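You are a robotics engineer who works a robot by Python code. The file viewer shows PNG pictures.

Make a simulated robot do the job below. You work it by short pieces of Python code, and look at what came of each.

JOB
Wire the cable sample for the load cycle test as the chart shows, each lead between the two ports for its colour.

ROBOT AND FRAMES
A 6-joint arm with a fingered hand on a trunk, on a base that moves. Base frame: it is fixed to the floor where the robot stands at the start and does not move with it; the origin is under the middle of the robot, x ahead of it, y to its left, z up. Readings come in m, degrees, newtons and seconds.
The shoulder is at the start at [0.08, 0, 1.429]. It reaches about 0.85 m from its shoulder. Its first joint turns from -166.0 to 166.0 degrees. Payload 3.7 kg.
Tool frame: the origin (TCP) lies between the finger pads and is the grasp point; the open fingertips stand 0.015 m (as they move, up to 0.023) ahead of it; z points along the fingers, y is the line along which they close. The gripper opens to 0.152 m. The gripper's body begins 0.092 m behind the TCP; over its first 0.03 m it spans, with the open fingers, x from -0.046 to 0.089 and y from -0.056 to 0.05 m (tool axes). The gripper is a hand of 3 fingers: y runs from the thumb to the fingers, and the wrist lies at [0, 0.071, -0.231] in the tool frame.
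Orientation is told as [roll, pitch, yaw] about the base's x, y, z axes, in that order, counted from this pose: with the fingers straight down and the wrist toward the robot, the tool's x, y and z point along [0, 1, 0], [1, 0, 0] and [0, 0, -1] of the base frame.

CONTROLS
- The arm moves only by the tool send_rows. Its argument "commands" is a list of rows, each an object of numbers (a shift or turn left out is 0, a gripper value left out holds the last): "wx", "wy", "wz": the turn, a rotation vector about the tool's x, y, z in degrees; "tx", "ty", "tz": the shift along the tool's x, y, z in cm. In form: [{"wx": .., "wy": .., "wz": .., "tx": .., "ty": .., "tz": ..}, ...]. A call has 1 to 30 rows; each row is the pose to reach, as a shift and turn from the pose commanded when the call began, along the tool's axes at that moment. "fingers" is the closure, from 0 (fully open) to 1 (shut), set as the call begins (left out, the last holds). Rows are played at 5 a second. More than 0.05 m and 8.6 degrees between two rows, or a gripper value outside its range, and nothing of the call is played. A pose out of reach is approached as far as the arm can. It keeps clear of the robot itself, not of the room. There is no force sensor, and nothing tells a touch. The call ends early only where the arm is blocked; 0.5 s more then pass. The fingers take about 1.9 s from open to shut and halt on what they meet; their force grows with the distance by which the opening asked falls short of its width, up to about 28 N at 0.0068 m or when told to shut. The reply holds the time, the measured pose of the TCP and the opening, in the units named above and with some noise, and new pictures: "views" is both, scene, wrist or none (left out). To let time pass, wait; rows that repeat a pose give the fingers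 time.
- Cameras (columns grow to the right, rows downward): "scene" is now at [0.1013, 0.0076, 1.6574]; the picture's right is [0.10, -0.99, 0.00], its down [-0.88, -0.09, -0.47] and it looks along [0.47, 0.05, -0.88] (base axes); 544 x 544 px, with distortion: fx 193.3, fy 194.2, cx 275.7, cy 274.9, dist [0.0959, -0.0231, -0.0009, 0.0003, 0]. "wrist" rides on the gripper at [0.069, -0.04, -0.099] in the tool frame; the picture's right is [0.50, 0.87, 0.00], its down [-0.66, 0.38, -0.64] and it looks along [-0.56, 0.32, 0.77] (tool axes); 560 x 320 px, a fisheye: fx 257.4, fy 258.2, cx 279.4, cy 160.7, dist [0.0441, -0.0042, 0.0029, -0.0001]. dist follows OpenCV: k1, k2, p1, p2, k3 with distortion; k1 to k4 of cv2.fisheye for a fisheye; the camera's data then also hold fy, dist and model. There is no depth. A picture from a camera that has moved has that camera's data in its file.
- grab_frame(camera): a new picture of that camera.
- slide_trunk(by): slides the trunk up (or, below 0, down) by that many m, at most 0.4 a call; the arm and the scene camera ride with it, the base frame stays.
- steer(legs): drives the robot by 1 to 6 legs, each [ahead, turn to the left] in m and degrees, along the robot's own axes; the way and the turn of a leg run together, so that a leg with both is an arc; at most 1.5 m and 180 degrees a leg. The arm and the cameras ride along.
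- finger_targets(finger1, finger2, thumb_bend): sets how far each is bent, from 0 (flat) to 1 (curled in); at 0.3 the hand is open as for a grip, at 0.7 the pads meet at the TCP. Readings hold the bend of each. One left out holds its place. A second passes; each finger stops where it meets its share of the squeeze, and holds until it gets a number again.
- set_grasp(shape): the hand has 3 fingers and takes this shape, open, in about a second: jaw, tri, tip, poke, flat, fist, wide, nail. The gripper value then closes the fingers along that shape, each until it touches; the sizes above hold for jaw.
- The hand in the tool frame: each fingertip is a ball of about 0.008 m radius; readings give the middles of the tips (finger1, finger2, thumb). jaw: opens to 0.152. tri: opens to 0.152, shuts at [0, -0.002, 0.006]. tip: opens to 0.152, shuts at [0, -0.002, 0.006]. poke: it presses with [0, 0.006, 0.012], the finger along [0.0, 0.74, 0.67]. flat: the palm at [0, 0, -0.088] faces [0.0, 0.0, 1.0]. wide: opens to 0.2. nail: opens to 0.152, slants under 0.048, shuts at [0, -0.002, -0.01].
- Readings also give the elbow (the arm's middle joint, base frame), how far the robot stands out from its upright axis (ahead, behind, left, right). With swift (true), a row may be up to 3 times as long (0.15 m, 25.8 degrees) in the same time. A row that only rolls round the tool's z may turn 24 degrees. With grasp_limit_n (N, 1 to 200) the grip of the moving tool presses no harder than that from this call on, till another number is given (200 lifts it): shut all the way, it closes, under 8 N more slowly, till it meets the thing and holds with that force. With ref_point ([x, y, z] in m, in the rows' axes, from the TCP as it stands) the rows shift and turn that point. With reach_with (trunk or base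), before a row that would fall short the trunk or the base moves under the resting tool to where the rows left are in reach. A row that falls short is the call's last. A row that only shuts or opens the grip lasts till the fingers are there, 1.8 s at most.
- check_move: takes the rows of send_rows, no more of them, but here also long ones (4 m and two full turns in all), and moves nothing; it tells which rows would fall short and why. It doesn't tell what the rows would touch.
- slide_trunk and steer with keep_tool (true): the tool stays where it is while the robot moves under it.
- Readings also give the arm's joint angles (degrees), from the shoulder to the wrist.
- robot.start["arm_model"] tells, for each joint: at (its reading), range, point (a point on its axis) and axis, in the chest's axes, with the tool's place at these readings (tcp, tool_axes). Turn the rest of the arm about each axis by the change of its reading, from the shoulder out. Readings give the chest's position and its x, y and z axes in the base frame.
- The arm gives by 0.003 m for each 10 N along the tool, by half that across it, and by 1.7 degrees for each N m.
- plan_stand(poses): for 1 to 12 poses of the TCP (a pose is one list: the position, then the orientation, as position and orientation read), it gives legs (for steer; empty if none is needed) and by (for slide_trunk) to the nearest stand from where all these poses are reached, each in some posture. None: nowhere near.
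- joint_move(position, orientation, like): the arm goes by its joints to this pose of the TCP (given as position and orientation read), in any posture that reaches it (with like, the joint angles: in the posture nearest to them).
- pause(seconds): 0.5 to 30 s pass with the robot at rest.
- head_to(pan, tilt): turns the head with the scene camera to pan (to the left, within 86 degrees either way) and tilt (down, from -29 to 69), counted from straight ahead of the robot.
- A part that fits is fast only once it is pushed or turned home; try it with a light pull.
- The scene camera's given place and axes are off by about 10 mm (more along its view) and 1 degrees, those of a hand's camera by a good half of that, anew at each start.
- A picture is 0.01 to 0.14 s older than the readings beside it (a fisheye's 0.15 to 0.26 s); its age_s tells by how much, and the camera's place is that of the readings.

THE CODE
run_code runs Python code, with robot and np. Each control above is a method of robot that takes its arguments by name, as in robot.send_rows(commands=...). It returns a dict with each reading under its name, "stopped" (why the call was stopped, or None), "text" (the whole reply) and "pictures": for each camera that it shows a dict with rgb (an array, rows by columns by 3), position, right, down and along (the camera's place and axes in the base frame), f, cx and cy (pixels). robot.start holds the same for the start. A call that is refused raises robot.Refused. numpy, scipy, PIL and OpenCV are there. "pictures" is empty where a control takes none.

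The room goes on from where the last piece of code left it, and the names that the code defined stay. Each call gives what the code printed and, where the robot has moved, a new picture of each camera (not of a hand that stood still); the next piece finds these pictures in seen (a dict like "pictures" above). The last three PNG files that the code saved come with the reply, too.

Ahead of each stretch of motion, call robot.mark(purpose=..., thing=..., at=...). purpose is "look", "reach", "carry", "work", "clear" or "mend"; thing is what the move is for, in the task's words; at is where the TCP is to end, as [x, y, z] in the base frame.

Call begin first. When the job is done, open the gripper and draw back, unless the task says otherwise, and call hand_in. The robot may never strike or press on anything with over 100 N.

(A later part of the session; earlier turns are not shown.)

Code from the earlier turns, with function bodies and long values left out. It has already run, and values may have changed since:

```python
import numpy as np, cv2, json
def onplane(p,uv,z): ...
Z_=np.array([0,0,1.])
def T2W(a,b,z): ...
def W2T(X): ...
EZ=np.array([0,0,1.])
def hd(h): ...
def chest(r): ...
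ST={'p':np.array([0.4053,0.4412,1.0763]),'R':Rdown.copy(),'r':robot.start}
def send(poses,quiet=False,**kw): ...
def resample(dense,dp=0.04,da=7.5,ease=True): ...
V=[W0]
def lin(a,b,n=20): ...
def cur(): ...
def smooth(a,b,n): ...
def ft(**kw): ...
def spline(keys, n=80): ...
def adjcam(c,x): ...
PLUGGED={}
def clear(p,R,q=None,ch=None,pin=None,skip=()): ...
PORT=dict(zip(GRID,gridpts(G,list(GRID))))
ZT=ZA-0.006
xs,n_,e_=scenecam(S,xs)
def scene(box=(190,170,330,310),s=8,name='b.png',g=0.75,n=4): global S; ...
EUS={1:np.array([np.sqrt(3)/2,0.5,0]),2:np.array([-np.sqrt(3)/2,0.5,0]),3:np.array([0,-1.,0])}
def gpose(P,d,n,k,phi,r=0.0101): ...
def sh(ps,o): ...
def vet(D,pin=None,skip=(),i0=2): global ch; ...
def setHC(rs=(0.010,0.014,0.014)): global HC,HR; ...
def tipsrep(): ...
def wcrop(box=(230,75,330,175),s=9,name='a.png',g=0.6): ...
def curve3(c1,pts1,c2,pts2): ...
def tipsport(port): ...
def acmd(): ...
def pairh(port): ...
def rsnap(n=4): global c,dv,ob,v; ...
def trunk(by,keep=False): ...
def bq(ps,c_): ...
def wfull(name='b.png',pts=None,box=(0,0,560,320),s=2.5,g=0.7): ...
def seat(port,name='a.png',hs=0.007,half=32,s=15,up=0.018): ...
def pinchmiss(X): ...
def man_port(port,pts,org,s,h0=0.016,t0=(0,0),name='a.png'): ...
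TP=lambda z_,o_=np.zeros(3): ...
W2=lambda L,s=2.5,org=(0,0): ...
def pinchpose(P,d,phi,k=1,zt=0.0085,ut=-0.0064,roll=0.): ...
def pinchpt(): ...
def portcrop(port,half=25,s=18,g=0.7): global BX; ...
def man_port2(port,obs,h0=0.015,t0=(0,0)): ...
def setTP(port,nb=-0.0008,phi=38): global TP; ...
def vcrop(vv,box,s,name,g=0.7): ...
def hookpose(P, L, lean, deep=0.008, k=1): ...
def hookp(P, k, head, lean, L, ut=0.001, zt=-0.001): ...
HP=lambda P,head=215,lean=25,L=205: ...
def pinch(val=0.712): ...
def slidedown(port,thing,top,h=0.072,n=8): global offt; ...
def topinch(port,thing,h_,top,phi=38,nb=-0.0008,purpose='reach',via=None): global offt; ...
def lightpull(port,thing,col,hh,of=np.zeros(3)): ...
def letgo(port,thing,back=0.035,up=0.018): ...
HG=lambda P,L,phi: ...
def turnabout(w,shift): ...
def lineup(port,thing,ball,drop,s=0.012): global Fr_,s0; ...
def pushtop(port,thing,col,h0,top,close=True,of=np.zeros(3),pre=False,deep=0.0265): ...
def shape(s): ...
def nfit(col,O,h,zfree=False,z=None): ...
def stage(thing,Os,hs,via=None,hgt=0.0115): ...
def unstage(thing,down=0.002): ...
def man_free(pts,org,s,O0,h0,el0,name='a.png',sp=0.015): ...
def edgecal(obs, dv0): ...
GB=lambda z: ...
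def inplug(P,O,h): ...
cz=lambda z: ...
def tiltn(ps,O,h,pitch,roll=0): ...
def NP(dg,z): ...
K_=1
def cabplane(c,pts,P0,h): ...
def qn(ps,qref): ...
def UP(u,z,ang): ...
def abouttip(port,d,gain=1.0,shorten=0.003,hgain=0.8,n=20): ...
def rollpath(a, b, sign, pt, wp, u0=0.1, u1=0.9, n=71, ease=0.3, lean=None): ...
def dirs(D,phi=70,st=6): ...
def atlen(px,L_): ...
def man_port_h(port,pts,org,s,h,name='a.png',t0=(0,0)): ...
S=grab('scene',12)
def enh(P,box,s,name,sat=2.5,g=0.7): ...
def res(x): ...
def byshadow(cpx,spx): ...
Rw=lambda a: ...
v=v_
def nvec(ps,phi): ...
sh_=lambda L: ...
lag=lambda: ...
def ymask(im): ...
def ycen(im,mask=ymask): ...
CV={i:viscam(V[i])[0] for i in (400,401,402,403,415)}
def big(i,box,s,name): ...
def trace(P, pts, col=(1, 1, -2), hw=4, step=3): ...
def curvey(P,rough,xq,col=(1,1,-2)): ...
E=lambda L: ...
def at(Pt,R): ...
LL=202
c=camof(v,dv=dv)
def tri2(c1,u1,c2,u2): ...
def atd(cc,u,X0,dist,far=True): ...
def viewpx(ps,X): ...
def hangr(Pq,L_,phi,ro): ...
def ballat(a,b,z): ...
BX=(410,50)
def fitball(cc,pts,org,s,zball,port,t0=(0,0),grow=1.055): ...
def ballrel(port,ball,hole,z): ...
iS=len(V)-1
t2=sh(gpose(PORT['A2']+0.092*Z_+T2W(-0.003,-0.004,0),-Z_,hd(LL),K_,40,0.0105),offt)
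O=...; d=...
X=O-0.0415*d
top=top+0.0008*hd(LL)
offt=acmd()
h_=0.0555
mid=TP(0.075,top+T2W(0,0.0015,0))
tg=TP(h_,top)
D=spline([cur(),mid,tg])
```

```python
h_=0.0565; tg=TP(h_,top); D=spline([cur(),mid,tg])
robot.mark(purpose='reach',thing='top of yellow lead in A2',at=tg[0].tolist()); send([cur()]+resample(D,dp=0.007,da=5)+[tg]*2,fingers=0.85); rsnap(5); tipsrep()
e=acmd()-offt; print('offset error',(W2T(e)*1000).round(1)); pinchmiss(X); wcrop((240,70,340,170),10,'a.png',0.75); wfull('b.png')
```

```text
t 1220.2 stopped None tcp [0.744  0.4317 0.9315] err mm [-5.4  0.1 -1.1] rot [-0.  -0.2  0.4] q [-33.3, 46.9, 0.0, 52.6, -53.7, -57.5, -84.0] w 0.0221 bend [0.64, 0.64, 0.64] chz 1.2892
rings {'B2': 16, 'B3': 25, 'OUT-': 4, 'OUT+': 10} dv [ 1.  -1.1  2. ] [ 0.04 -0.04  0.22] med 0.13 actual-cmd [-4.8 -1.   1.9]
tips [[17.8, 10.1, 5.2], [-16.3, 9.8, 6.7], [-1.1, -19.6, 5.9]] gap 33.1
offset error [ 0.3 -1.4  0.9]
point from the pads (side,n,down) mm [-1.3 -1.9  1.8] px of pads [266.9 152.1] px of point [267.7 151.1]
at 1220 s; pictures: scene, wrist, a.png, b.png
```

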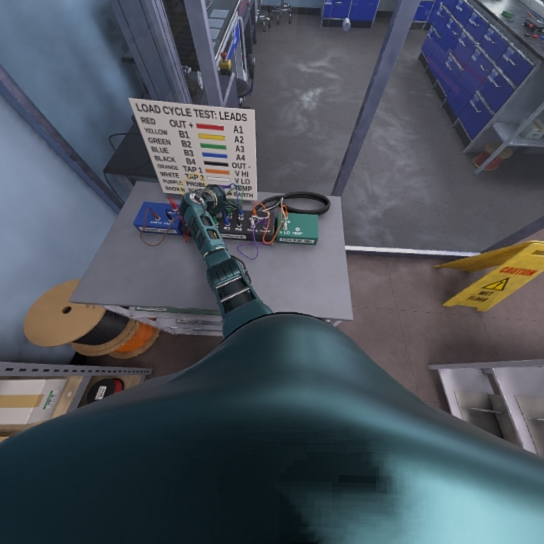

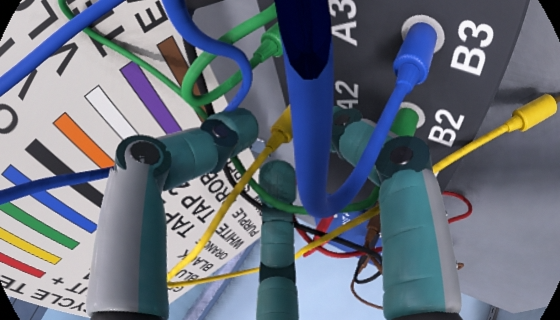

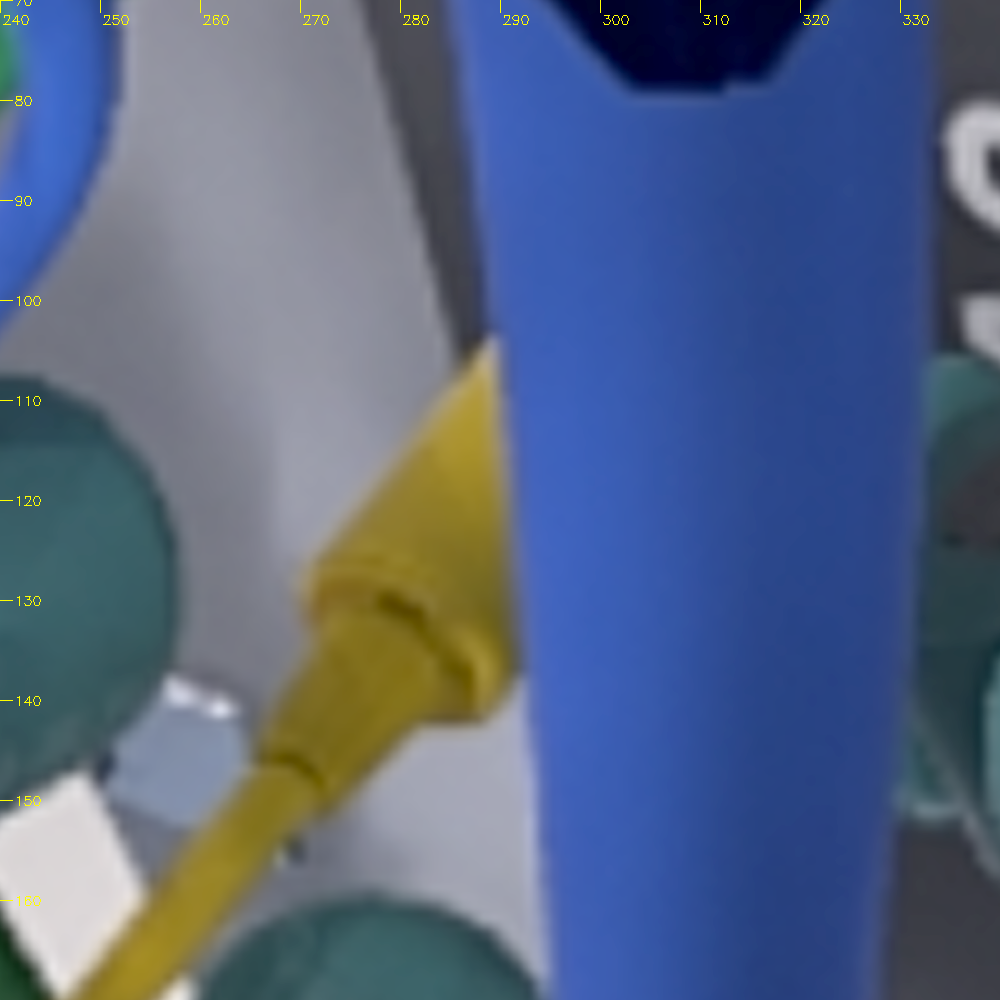

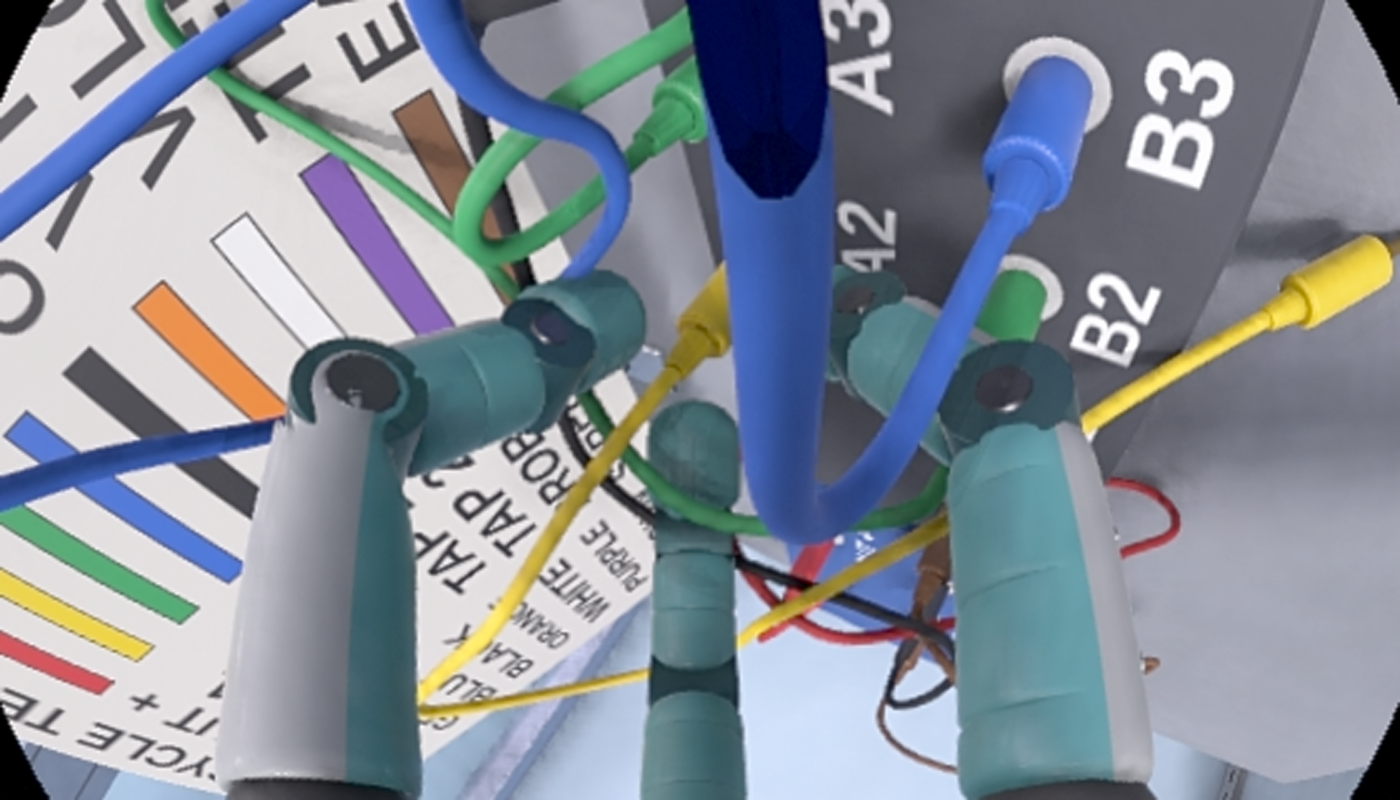

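```python
e_,Fr=pinchmiss(X); mv=Fr@np.array([-0.0015,0.0011,0.0022]); print(W2T(mv)*1000)
top=top+np.r_[mv[:2],0]; h_=h_+mv[2]; tg=TP(h_,top); robot.mark(purpose='reach',thing='top of yellow lead in A2',at=tg[0].tolist()); send([tg]*4); rsnap(5); pinchmiss(X); wcrop((240,90,320,170),12,'a.png',0.7)
```

```text
point from the pads (side,n,down) mm [-1.3 -1.9  1.8] px of pads [266.9 152.1] px of point [267.7 151.1]
[-1.585   0.9646 -2.2039]
t 1221.0 stopped None tcp [0.7428 0.4325 0.9289] err mm [-5.  -0.2 -1.5] rot [-0.  -0.2  0.4] q [-33.5, 46.6, 0.0, 52.8, -53.9, -57.6, -83.8] w 0.0221 bend [0.64, 0.64, 0.64] chz 1.2892
rings {'B2': 17, 'B3': 25, 'A2': 22, 'A3': 15, 'OUT-': 9, 'OUT+': 9} dv [ 0.6 -1.9 -0.5] [0.12 0.02 0.26] med 0.18 actual-cmd [-5.3 -0.8  1.2]
point from the pads (side,n,down) mm [ 0.6 -3.3 -1.1] px of pads [266.9 152.1] px of point [261.  152.5]
at 1221 s; pictures: scene, wrist, a.png
```

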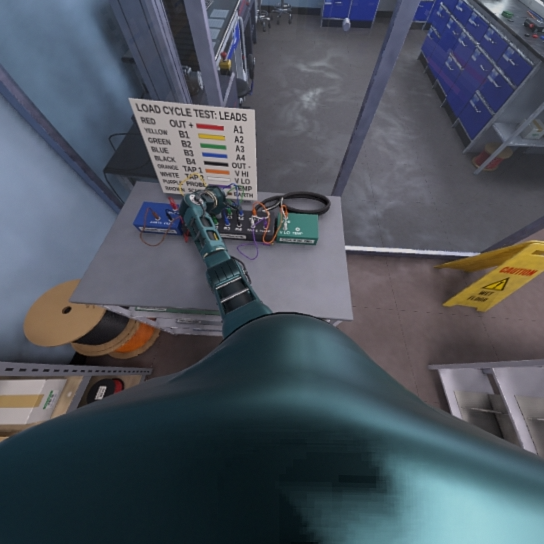

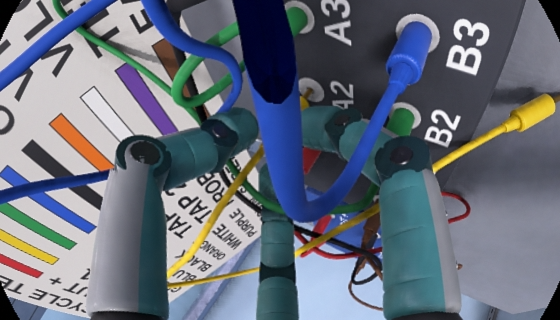

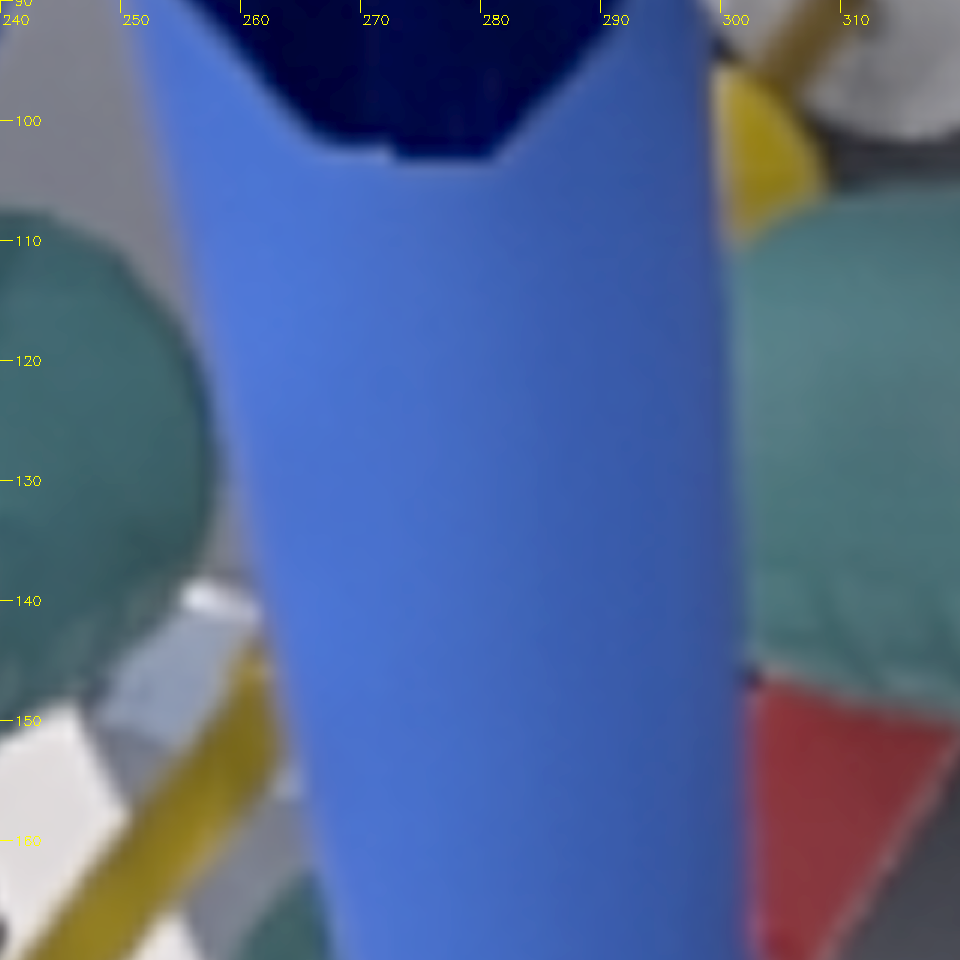

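```python
mv=Fr@np.array([0.0003,-0.0008,-0.0004]); top=top+np.r_[mv[:2],0]; h_=h_+mv[2]; tg=TP(h_,top); robot.mark(purpose='work',thing='press yellow lead home',at=TP(0.030)[0].tolist()); send([tg]*3); rsnap(3); pinchmiss(X)
y250=curvey(v,[(246,171),(251,164),(257,156)],250); print(y250)
if 165.3<y250<169.5: ft(finger2=0.705,thumb_bend=0.705); tipsrep(); rsnap(4); tipsport('A2')
wcrop((230,70,340,180),9,'a.png',0.7)
```

```text
t 1221.7 stopped None tcp [0.7429 0.4334 0.9302] err mm [-5.8  0.8 -0.6] rot [-0.  -0.2  0.4] q [-33.4, 46.9, 0.0, 52.5, -53.9, -57.5, -83.7] w 0.0221 bend [0.64, 0.64, 0.64] chz 1.2892
rings {'B2': 16, 'B3': 25, 'A2': 14, 'A3': 11, 'OUT-': 7, 'OUT+': 9} dv [ 1.1 -1.8 -0.1] [0.3  0.03 0.19] med 0.22 actual-cmd [-5.  -0.5  1.7]
point from the pads (side,n,down) mm [ 0.4 -2.2 -0.2] px of pads [266.9 152.1] px of point [263.6 151.5]
166.74741270450397
t 1222.9 stopped None tcp [0.7437 0.434  0.9315] err mm [-4.9  1.3  0.7] rot [ 0.  -0.3  0.2] q [-33.4, 46.9, 0.0, 52.5, -53.9, -57.5, -83.7] w 0.0098 bend [0.64, 0.68, 0.7] chz 1.2892
tips r,z [(0.0205, 0.0052), (0.0102, 0.0065), (0.0085, 0.0074)]
tips [[17.8, 10.1, 5.2], [-9.1, 4.5, 6.5], [0.3, -8.5, 7.4]] gap 16.1
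rings {'B2': 16, 'B3': 25, 'A2': 10, 'A3': 5, 'OUT-': 5, 'OUT+': 10} dv [ 0.  -1.9  0.8] [0.18 0.06 0.2 ] med 0.17 actual-cmd [-5.  -0.7  2.6]
tip centres rel port [[-25.2, -11.6, 43.7], [-8.7, 4.4, 58.8], [-3.4, -10.7, 57.1]] pair mid [-6.  -3.1 57.9]
at 1223 s; pictures: scene, wrist, a.png
```

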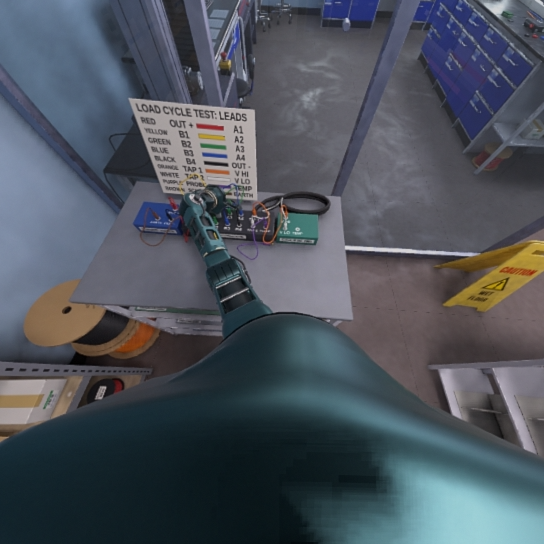

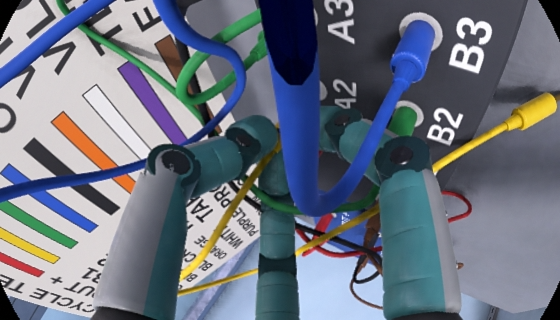

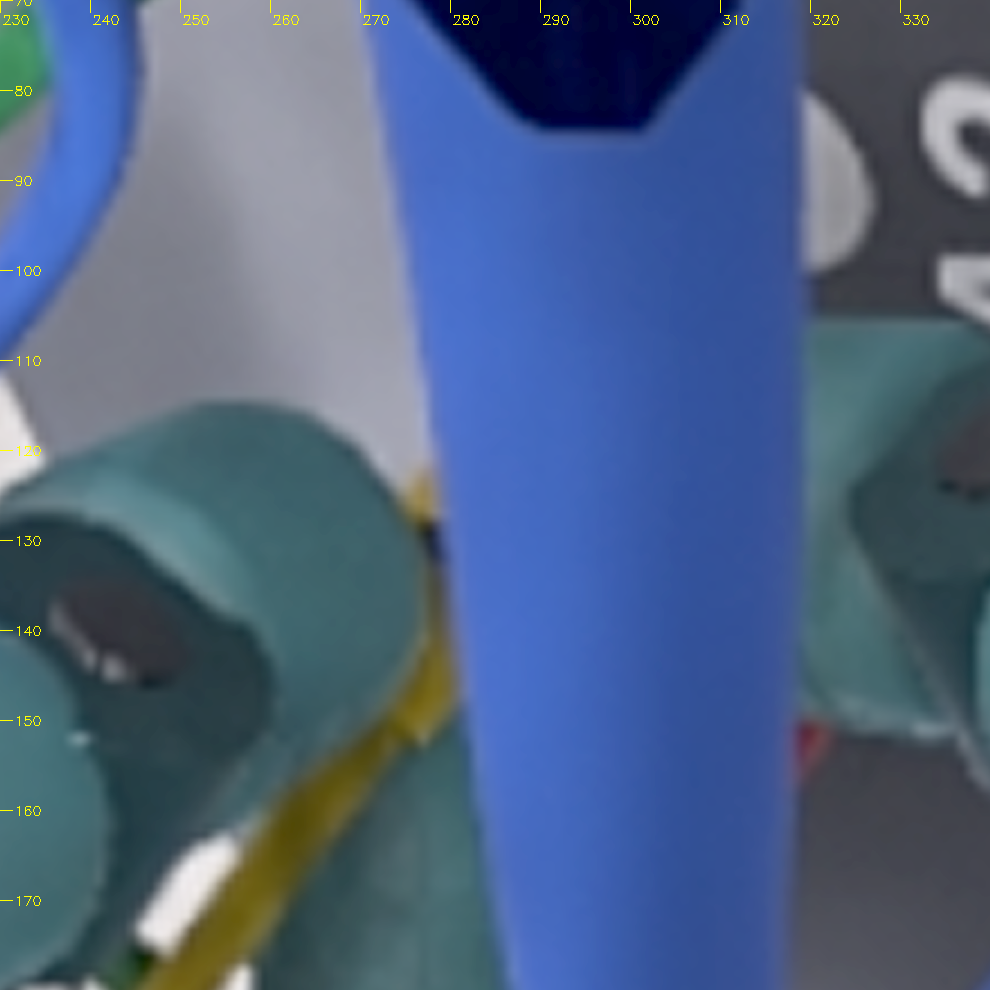

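```python
n=hd(LL); of=top-0.0040*n+0.0006*hd(LL-90); print(W2T(of)*1000,h_)
z0=ST['r']['position'][2]-cur()[0][2]
send([TP(h_,0.5*(top+of)),TP(h_-0.0005,of),TP(h_-0.001,of),TP(0.052,of),TP(0.050,of),TP(0.048,of),TP(0.046,of+0.0002*n),TP(0.0445,of+0.0004*n),TP(0.0445,of+0.0004*n)]); tipsrep(); print('lag',round(lag()*1000,1))
rsnap(5); tipsport('A2'); wcrop((230,70,340,180),9,'a.png',0.7)
```

```text
[1.3015 1.0975 0.    ] 0.05469784296500737
t 1224.9 stopped None tcp [0.7465 0.4356 0.9233] err mm [-5.3  1.1  2.7] rot [ 0.  -0.4  0.3] q [-33.4, 48.2, 0.0, 47.9, -55.8, -55.6, -80.3] w 0.0099 bend [0.64, 0.69, 0.7] chz 1.2894
tips [[17.8, 10.1, 5.2], [-9.1, 4.5, 6.5], [0.3, -8.5, 7.4]] gap 16.1
lag 2.0
rings {'B2': 15, 'B3': 25, 'A1': 4, 'A2': 22, 'A3': 19, 'OUT-': 4, 'EARTH': 7, 'OUT+': 15} dv [ 0.7 -1.5 -0.1] [ 0.25 -0.03  0.22] med 0.21 actual-cmd [-4.4 -0.1  4.6]
tip centres rel port [[-21.4, -9.1, 35.4], [-5.0, 6.9, 50.6], [0.4, -8.1, 48.9]] pair mid [-2.3 -0.6 49.8]
at 1225 s; pictures: scene, wrist, a.png
```

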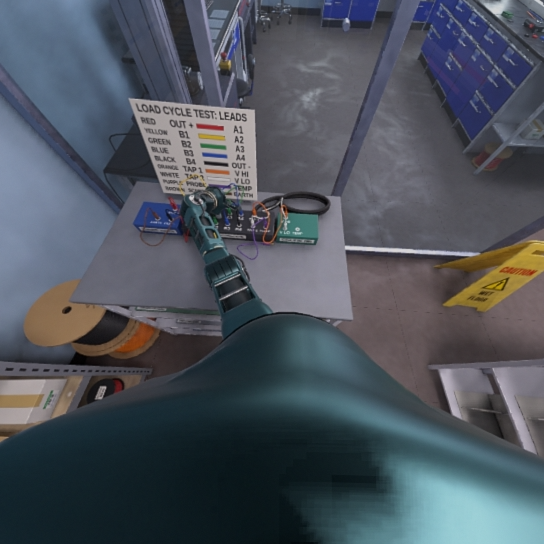

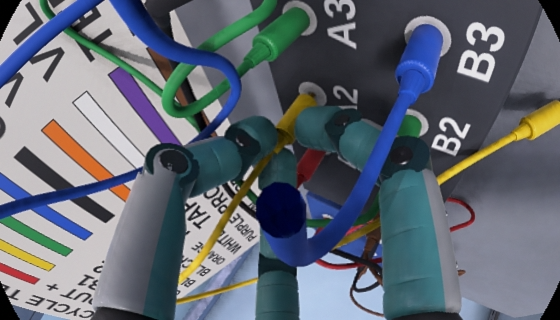

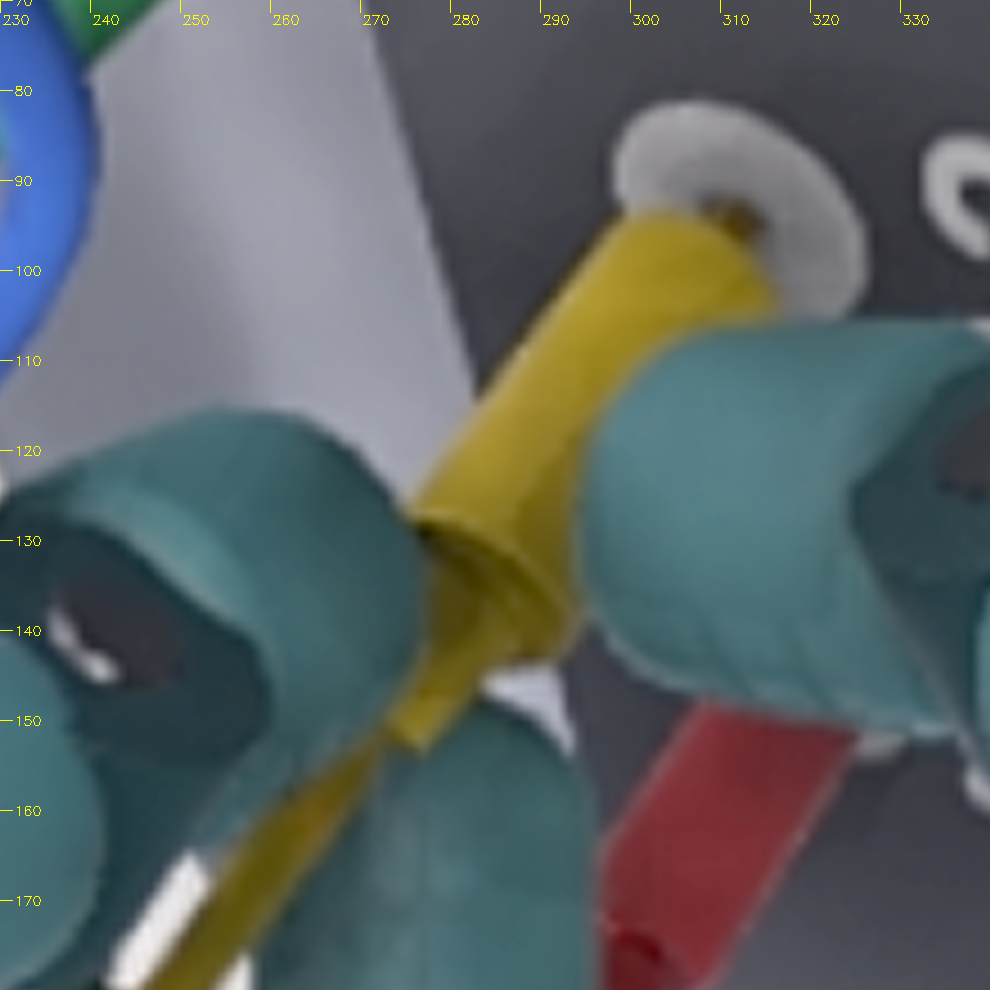

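```python
offt[2]=0.0025; z0=-0.0010
send([TP(0.043,of+0.0007*n),TP(0.040,of+0.0010*n),TP(0.037,of+0.0013*n),TP(0.034,of+0.0016*n),TP(0.031,of+0.002*n),TP(0.031,of+0.002*n)]); tipsrep(); print('lag',round(lag()*1000,1))
if lag()<0.0085:
    send([TP(0.029,of+0.0023*n)]+[TP(0.027,of+0.0028*n)]*3); tipsrep(); print('lag',round(lag()*1000,1))
rsnap(4); tipsport('A2'); hh=pairh('A2'); seat('A2','b.png',hs=0.0,half=45,s=10)
if 0.0345<hh<0.0392: lightpull('A2','yellow lead','yellow',hh+0.0012,of+0.001*n)
print(PLUGGED)
```

```text
t 1226.6 stopped None tcp [0.7481 0.4364 0.913 ] err mm [-2.2  2.5  7.4] rot [ 0.2 -0.9  0.2] q [-33.4, 48.1, 0.0, 45.5, -57.7, -53.8, -77.2] w 0.0105 bend [0.64, 0.68, 0.7] chz 1.2895
tips [[17.8, 10.1, 5.2], [-9.2, 5.2, 8.0], [-0.1, -10.5, 7.3]] gap 18.2
lag 8.4
t 1227.8 stopped None tcp [0.7461 0.4342 0.9117] err mm [-3.5  0.6 10.1] rot [ 0.3 -1.1  0.3] q [-33.5, 47.9, 0.0, 45.2, -58.1, -53.5, -76.5] w 0.0117 bend [0.64, 0.68, 0.7] chz 1.2901
tips [[17.8, 10.1, 5.2], [-10.6, 5.8, 8.3], [0.1, -10.8, 7.1]] gap 19.8
lag 11.1
rings {'B2': 4, 'B3': 23, 'A1': 19, 'A2': 15, 'A3': 23, 'OUT-': 9, 'EARTH': 5, 'OUT+': 16} dv [ 0.7 -2.2 -0.2] [ 0.31 -0.02  0.14] med 0.21 actual-cmd [-2.   0.6 10.9]
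tip centres rel port [[-21.1, -9.3, 22.6], [-4.1, 9.1, 37.0], [2.0, -9.7, 37.4]] pair mid [-1.  -0.3 37.2]
t 1228.9 stopped None tcp [0.7466 0.4355 0.9132] err mm [-4.7  1.1 -1.8] rot [-0.  -0.1  0.2] q [-33.4, 48.1, 0.0, 46.3, -56.6, -54.7, -78.9] w 0.0106 bend [0.64, 0.68, 0.7] chz 1.2899
tips [[17.8, 10.1, 5.2], [-8.7, 5.0, 6.7], [0.4, -10.0, 7.4]] gap 17.6
rings {'B2': 6, 'B3': 25, 'A1': 17, 'A2': 16, 'A3': 26, 'OUT-': 11, 'EARTH': 7, 'OUT+': 24} dv [-0.3 -1.1 -0.6] [0.28 0.06 0.3 ] med 0.22 actual-cmd [-3.9 -0.2 -0.6]
tip centres rel port [[-21.5, -9.4, 24.7], [-5.4, 6.7, 39.3], [1.3, -9.5, 38.5]] pair mid [-2.1 -1.4 38.9]
rose by 0.5
{'OUT+': 'red', 'A1': 'red', 'SCREEN': 'brown', 'OUT-': 'black', 'EARTH': 'brown', 'A3': 'green', 'B2': 'green', 'B4': 'black', 'VLO': 'white', 'TAP1': 'orange', 'VHI': 'orange', 'TAP2': 'white', 'PROBE': 'purple', 'A4': 'blue', 'B3': 'blue', 'A2': 'yellow'}
at 1229 s; pictures: scene, wrist, b.png, a.png
```

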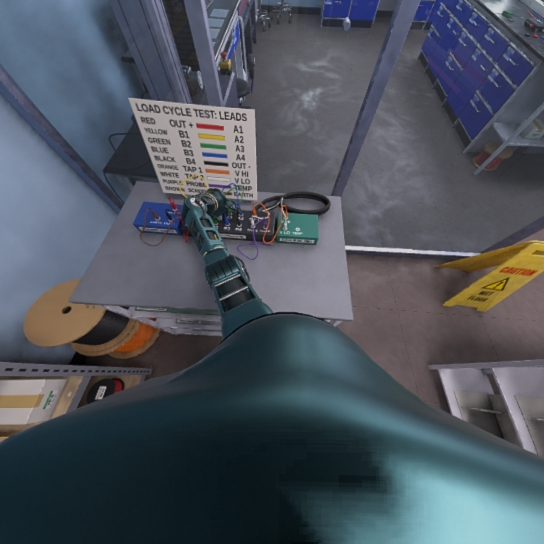

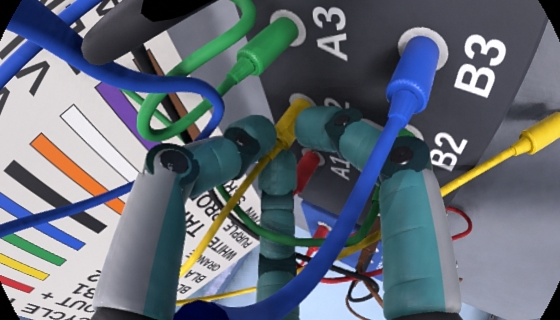

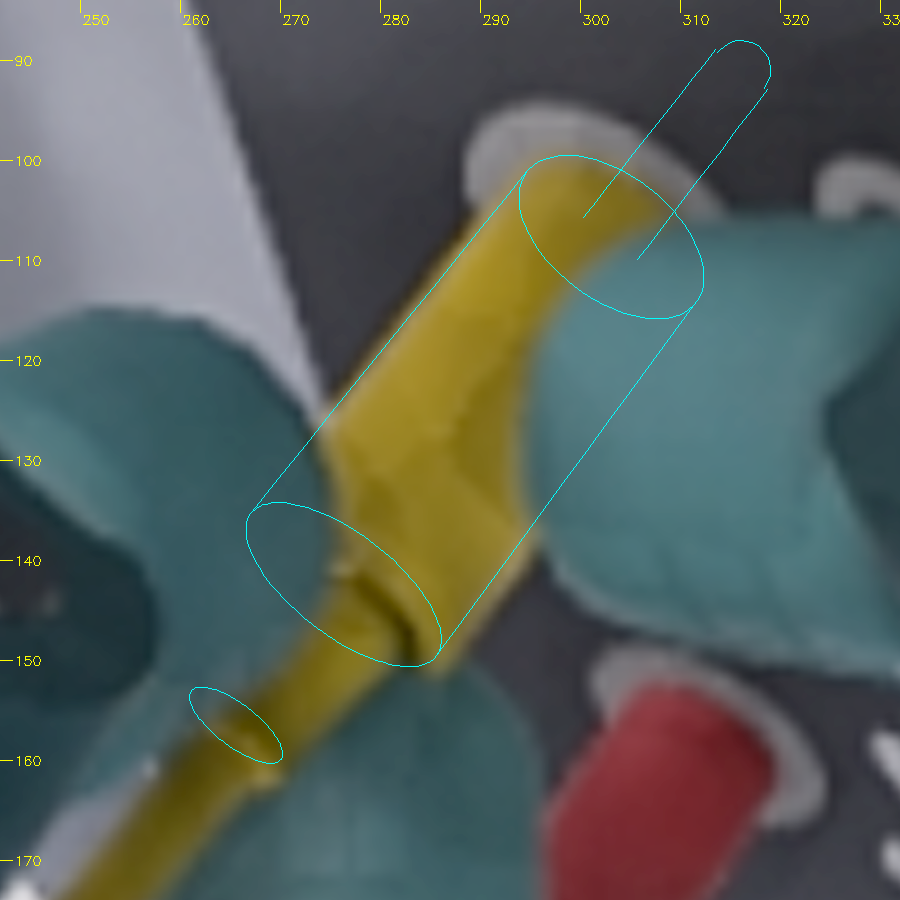

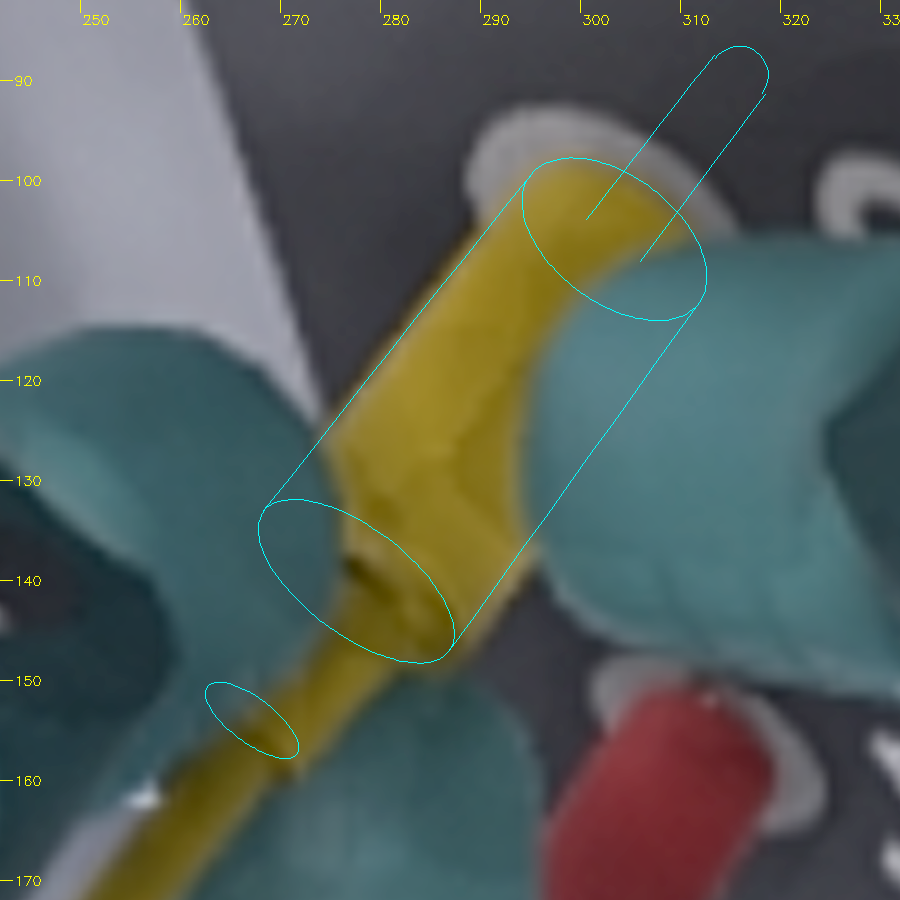

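```python
p0,R0_=cur(); a0=(p0-0.0025*Z_,R0_); a1=TP(0.098,T2W(-0.005,-0.003,0)); mid=TP(0.066,T2W(-0.001,0.0,0))
robot.mark(purpose='clear',thing='yellow lead seated in A2',at=a1[0].tolist()); send([a0],quiet=True)
send([a0,a0]+resample(spline([a0,mid,a1]),dp=0.010)+[a1],fingers=0.85); rsnap(4); wfull('a.png')
```

```text
t 1231.7 stopped None tcp [0.7418 0.4324 0.9712] err mm [-4.   1.8 -1.4] rot [-0.1 -0.3  0.2] q [-33.4, 47.3, 0.0, 60.5, -50.0, -62.7, -91.4] w 0.0233 bend [0.64, 0.64, 0.64] chz 1.289
rings {'B1': 9, 'B2': 17, 'B3': 8, 'A1': 14, 'A2': 25, 'A3': 6} dv [ 0.4 -1.6 -1.2] [ 0.04 -0.01  0.1 ] med 0.15 actual-cmd [-4.4 -0.1 -1.4]
at 1232 s; pictures: scene, wrist, a.png
```

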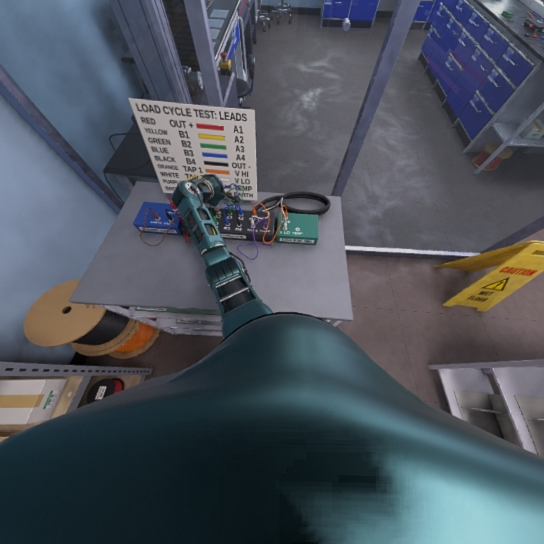

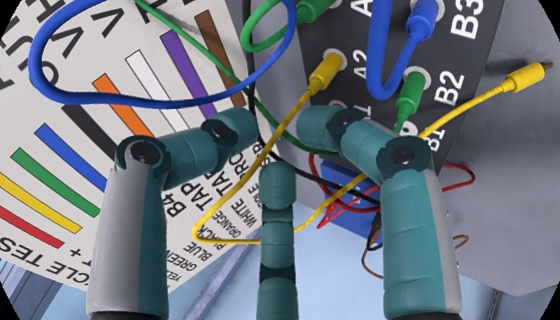

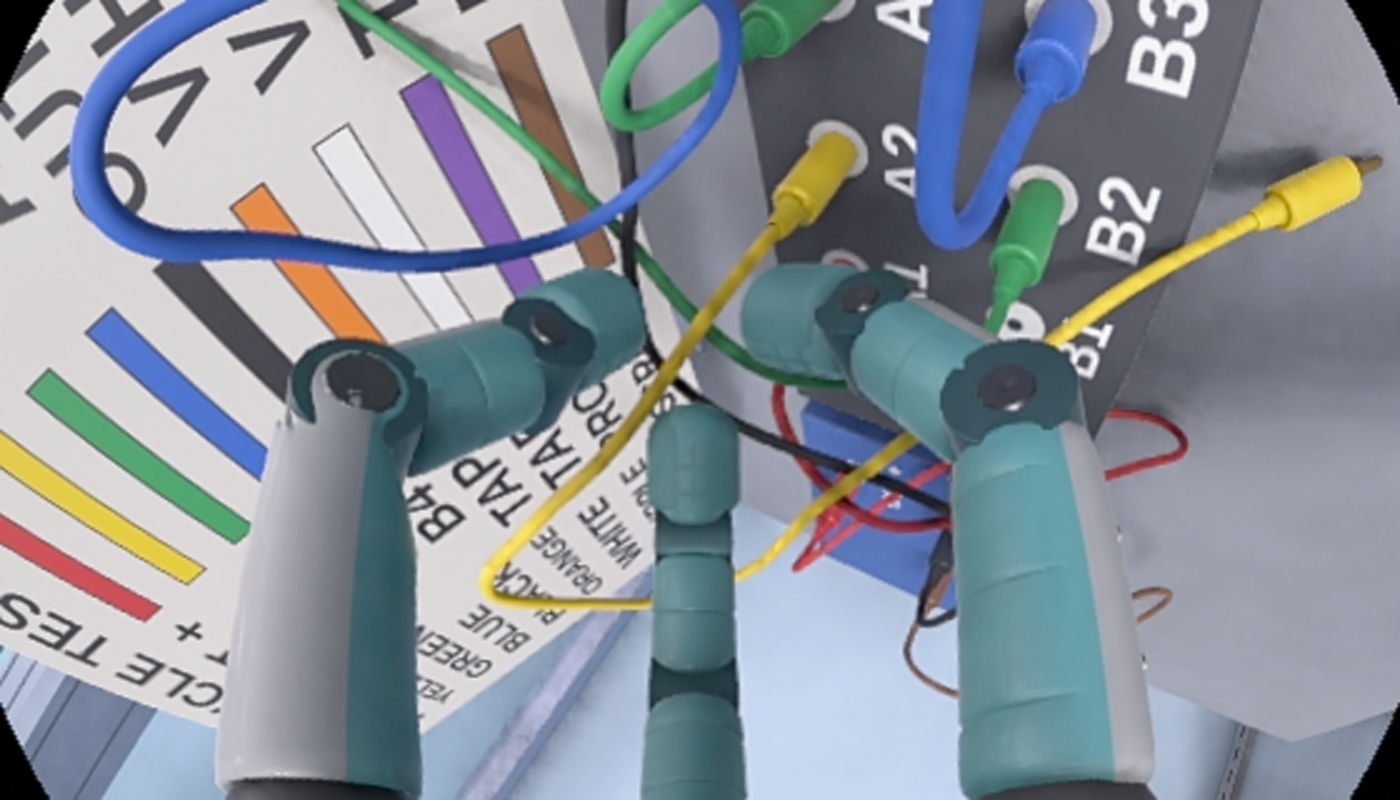

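```python
iU=len(V)-1; CV[iU]=c
yU=trace(v,W2([(1255,217),(1200,243),(1125,287),(1065,335)]),hw=4,step=8); yU2=trace(v,W2([(905,443),(830,495),(790,540),(745,577)]),hw=3,step=8); yU3=W2([(640,604),(560,605),(505,602),(487,580),(505,548),(570,495),(630,430)])
yS=trace(V[iS],W2([(1340,165),(1260,190),(1180,238),(1100,285),(1015,333)]),hw=4,step=5); yS2=trace(V[iS],W2([(890,432),(820,453),(750,452)]),hw=3,step=5)
print(curve3(c,yU,CV[iS],yS).round(4)); print(curve3(c,yU2,CV[iS],list(yS[-3:])+list(yS2)).round(4))
print('tip',W2T(onplane(c,np.array([(551,63.5)]),ZT+0.002)).round(4))
scene((170,170,260,275),9,'b.png',0.8,10); Sc=adjcam(S,xs)
```

```text
[[0.6384 0.4342 0.8565 0.0177]
 [0.6428 0.4369 0.8593 0.0277]
 [0.6471 0.4395 0.8624 0.0911]
 [0.652  0.4399 0.8687 0.0699]
 [0.6561 0.4422 0.872  0.0278]
 [0.6601 0.4444 0.8754 0.0948]
 [0.6641 0.4453 0.8806 0.0245]
 [0.6677 0.4474 0.8843 0.0262]
 [0.6712 0.4493 0.8881 0.0467]
 [0.6744 0.4525 0.8907 0.0372]
 [0.6776 0.4543 0.8949 0.0634]
 [0.6805 0.4561 0.8993 0.0817]]
[[0.7119 0.4845 0.9303 0.0761]
 [0.7168 0.4949 0.9302 0.0174]
 [0.7244 0.5169 0.924  0.0083]
 [0.732  0.5375 0.9198 0.0208]
 [0.738  0.5516 0.9202 0.0194]
 [0.7448 0.5676 0.9208 0.0133]
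 [0.7583 0.6045 0.9141 0.0184]
 [0.7554 0.5875 0.9296 0.0135]
 [0.7548 0.5788 0.941  0.0196]
 [0.7547 0.5714 0.9511 0.0353]
 [0.7548 0.5615 0.9609 0.0071]]
tip [[0.6009 0.4203 0.8218]]
at 1232 s; pictures: b.png
```

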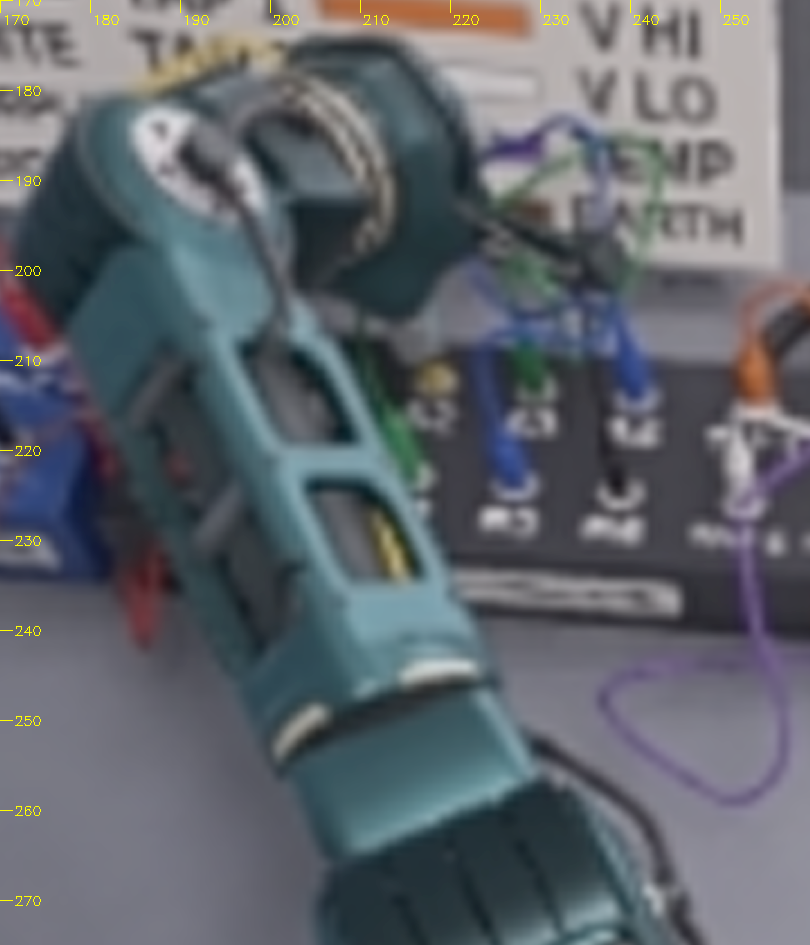

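```python
C2=curve3(c,yU,CV[iS],yS)[:,:3]; C2=np.vstack([C2,[0.695,0.467,0.915]]); Ls=0.0385+np.r_[0,np.cumsum(np.linalg.norm(np.diff(C2,axis=0),axis=1))]
co=[np.polyfit(Ls,C2[:,k],2) for k in range(3)]; cab=lambda L_:T2W(*[np.polyval(k,L_) for k in co]); cabd=lambda L_:(cab(L_-0.002)-cab(L_+0.002))/np.linalg.norm(cab(L_-0.002)-cab(L_+0.002))
setHC((0.017,0.017,0.017)); ch=chest(ST['r'])
for L_ in (0.045,0.085,0.095,0.105,0.115):
    dd=W2T(cabd(L_)); print(L_,W2T(cab(L_)).round(3),round(np.degrees(np.arctan2(dd[1],dd[0]))%360),round(np.degrees(np.arcsin(dd[2]))))
    for phi in (56,66):
        print('   ',phi,[(ro,)+tuple(clear(*pinchpose(cab(L_),cabd(L_),phi,zt=0.0086,roll=ro))[k][0] for k in ('box','plugs')) for ro in (-45,-30,-15,0,15,30,45)])
```

```text
0.045 [0.643 0.437 0.86 ] 200 -41
    56 [(-45, -10, -16), (-30, -10, -4), (-15, -10, 3), (0, -10, 12), (15, -10, 24), (30, -10, 34), (45, -10, 34)]
    66 [(-45, -10, -8), (-30, -10, -2), (-15, -10, 8), (0, -10, 19), (15, -9, 31), (30, -10, 37), (45, -10, 37)]
0.085 [0.67  0.449 0.886] 210 -43
    56 [(-45, -4, -11), (-30, -2, -11), (-15, -1, -8), (0, 0, -5), (15, 0, -1), (30, -2, 3), (45, -4, 8)]
    66 [(-45, -7, -12), (-30, -6, -10), (-15, -5, -6), (0, -5, -2), (15, -5, 1), (30, -5, 6), (45, -5, 10)]
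0.095 [0.676 0.453 0.893] 212 -43
    56 [(-45, 2, -6), (-30, 4, -11), (-15, 5, -15), (0, 6, -12), (15, 5, -8), (30, 4, -3), (45, 2, 2)]
    66 [(-45, -1, -8), (-30, 1, -13), (-15, 1, -15), (0, 2, -10), (15, 1, -6), (30, 1, -1), (45, -1, 3)]
0.105 [0.682 0.457 0.9  ] 215 -43
    56 [(-45, 9, 1), (-30, 11, -3), (-15, 12, -7), (0, 13, -12), (15, 12, -12), (30, 11, -6), (45, 9, -2)]
    66 [(-45, 6, -1), (-30, 7, -5), (-15, 8, -9), (0, 8, -13), (15, 8, -11), (30, 7, -5), (45, 6, -2)]
0.115 [0.688 0.461 0.906] 218 -43
    56 [(-45, 16, 2), (-30, 18, 4), (-15, 19, 1), (0, 19, -2), (15, 19, -5), (30, 18, -5), (45, 16, -3)]
    66 [(-45, 13, -3), (-30, 14, 3), (-15, 15, -1), (0, 15, -3), (15, 15, -5), (30, 14, -5), (45, 13, -2)]
at 1232 s; pictures: none, as the robot has not moved
```

```python
for L_ in (0.12,0.125,0.13):
    for phi in (56,64):
        print(L_,phi,[(ro,)+tuple(clear(*pinchpose(cab(L_),cabd(L_),phi,zt=0.0086,roll=ro))[k][0] for k in ('box','plugs')) for ro in (-45,-30,-15,0,15,30,45)])
for ro in (-30,-15,0,15,30):
    ps=pinchpose(cab(0.125),cabd(0.125),58,zt=0.0086,roll=ro); print(ro,bq(ps,ch),'z',W2T(ps[1][:,2]).round(2),'cam',W2T(ps[0]+ps[1]@np.array([0.069,-0.04,-0.099])).round(3),'thumb link',W2T(ps[0]+ps[1]@(0.045*EUS[3]-0.025*EZ)).round(3),'f2 link',W2T(ps[0]+ps[1]@(0.045*EUS[2]-0.025*EZ)).round(3))
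```

```text
0.12 56 [(-45, 19, 3), (-30, 21, 7), (-15, 22, 4), (0, 23, 1), (15, 22, -1), (30, 21, -1), (45, 19, 0)]
0.12 64 [(-45, 17, 2), (-30, 18, 8), (-15, 19, 4), (0, 19, 1), (15, 19, -1), (30, 18, -1), (45, 17, 1)]
0.125 56 [(-45, 23, -1), (-30, 25, 4), (-15, 26, 7), (0, 26, 5), (15, 26, 3), (30, 25, 3), (45, 23, 4)]
0.125 64 [(-45, 20, 1), (-30, 22, 5), (-15, 22, 8), (0, 23, 5), (15, 22, 4), (30, 22, 3), (45, 20, 5)]
0.13 56 [(-45, 26, -4), (-30, 28, 2), (-15, 29, 6), (0, 30, 9), (15, 29, 8), (30, 28, 8), (45, 26, 9)]
0.13 64 [(-45, 24, -3), (-30, 25, 2), (-15, 26, 6), (0, 26, 9), (15, 26, 8), (30, 25, 8), (45, 24, 9)]
-30 None z [-0.18  0.4  -0.9 ] cam [0.744 0.355 0.973] thumb link [0.74  0.448 0.933] f2 link [0.676 0.482 0.962]
-15 (35, [37, -60, -133]) z [-0.    0.28 -0.96] cam [0.716 0.358 0.994] thumb link [0.733 0.443 0.942] f2 link [0.674 0.492 0.956]
0 (37, [39, -65, -117]) z [ 0.15  0.13 -0.98] cam [0.687 0.37  1.009] thumb link [0.725 0.442 0.949] f2 link [0.675 0.501 0.949]
15 None z [ 0.28 -0.05 -0.96] cam [0.659 0.388 1.02 ] thumb link [0.716 0.442 0.956] f2 link [0.678 0.509 0.942]
30 None z [ 0.37 -0.25 -0.9 ] cam [0.633 0.413 1.023] thumb link [0.707 0.446 0.962] f2 link [0.684 0.515 0.933]
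at 1232 s; pictures: none, as the robot has not moved
```

```python
PHI=54; LP=0.125; off=acmd(); off[2]=0
psY=sh(pinchpose(cab(LP),cabd(LP),PHI,zt=0.0086,roll=-6),off); nn=nvec(psY,PHI); hov=(psY[0]+0.036*nn,psY[1]); print(W2T(nn).round(2),W2T(hov[0]).round(3),bq(psY,ch),bq(hov,ch))
mid=(T2W(0.705,0.430,0.985),lin(cur(),hov,11)[4][1]); D=spline([cur(),mid,hov]); setHC((0.018,0.018,0.018)); m_,c_=vet(D)
if m_>5 and c_>3:
    robot.mark(purpose='reach',thing='free end of yellow lead',at=hov[0].tolist()); send(resample(D,dp=0.018,da=6)+[hov]*2,fingers=0.865); rsnap(5); wfull('a.png',pts=[cab(x) for x in (0.04,0.06,0.08,0.10,0.125)]); scene((170,190,260,275),11,'b.png',0.8,10); Sc=adjcam(S,xs)
```

```text
[-0.46 -0.52  0.72] [0.676 0.441 0.947] None (42, [49, -73, -130])
q end [ -32.   57.    0.   49.  -24.  -73. -130.] margin 39.6 min|q6| 62.0 {'table': (106, 0, 79), 'box': (53, 0, 79), 'chart': (49, 14, 2), 'plugs': (14, 12, 79)}
t 1233.8 stopped None tcp [0.6708 0.4418 0.9463] err mm [-5.5  0.6 -0.6] rot [ 0.1 -0.4  0.2] q [-31.8, 56.0, 0.0, 51.6, -24.0, -73.8, -130.0] w 0.0207 bend [0.65, 0.65, 0.65] chz 1.2891
rings {'SCREEN': 15, 'B2': 24, 'B3': 4, 'A1': 25, 'A2': 25, 'EARTH': 11, 'OUT+': 4} dv [ 2.6 -1.9  0.3] [0.15 0.02 0.14] med 0.11 actual-cmd [-2.  -0.7  2.6]
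at 1234 s; pictures: scene, wrist, a.png, b.png
```

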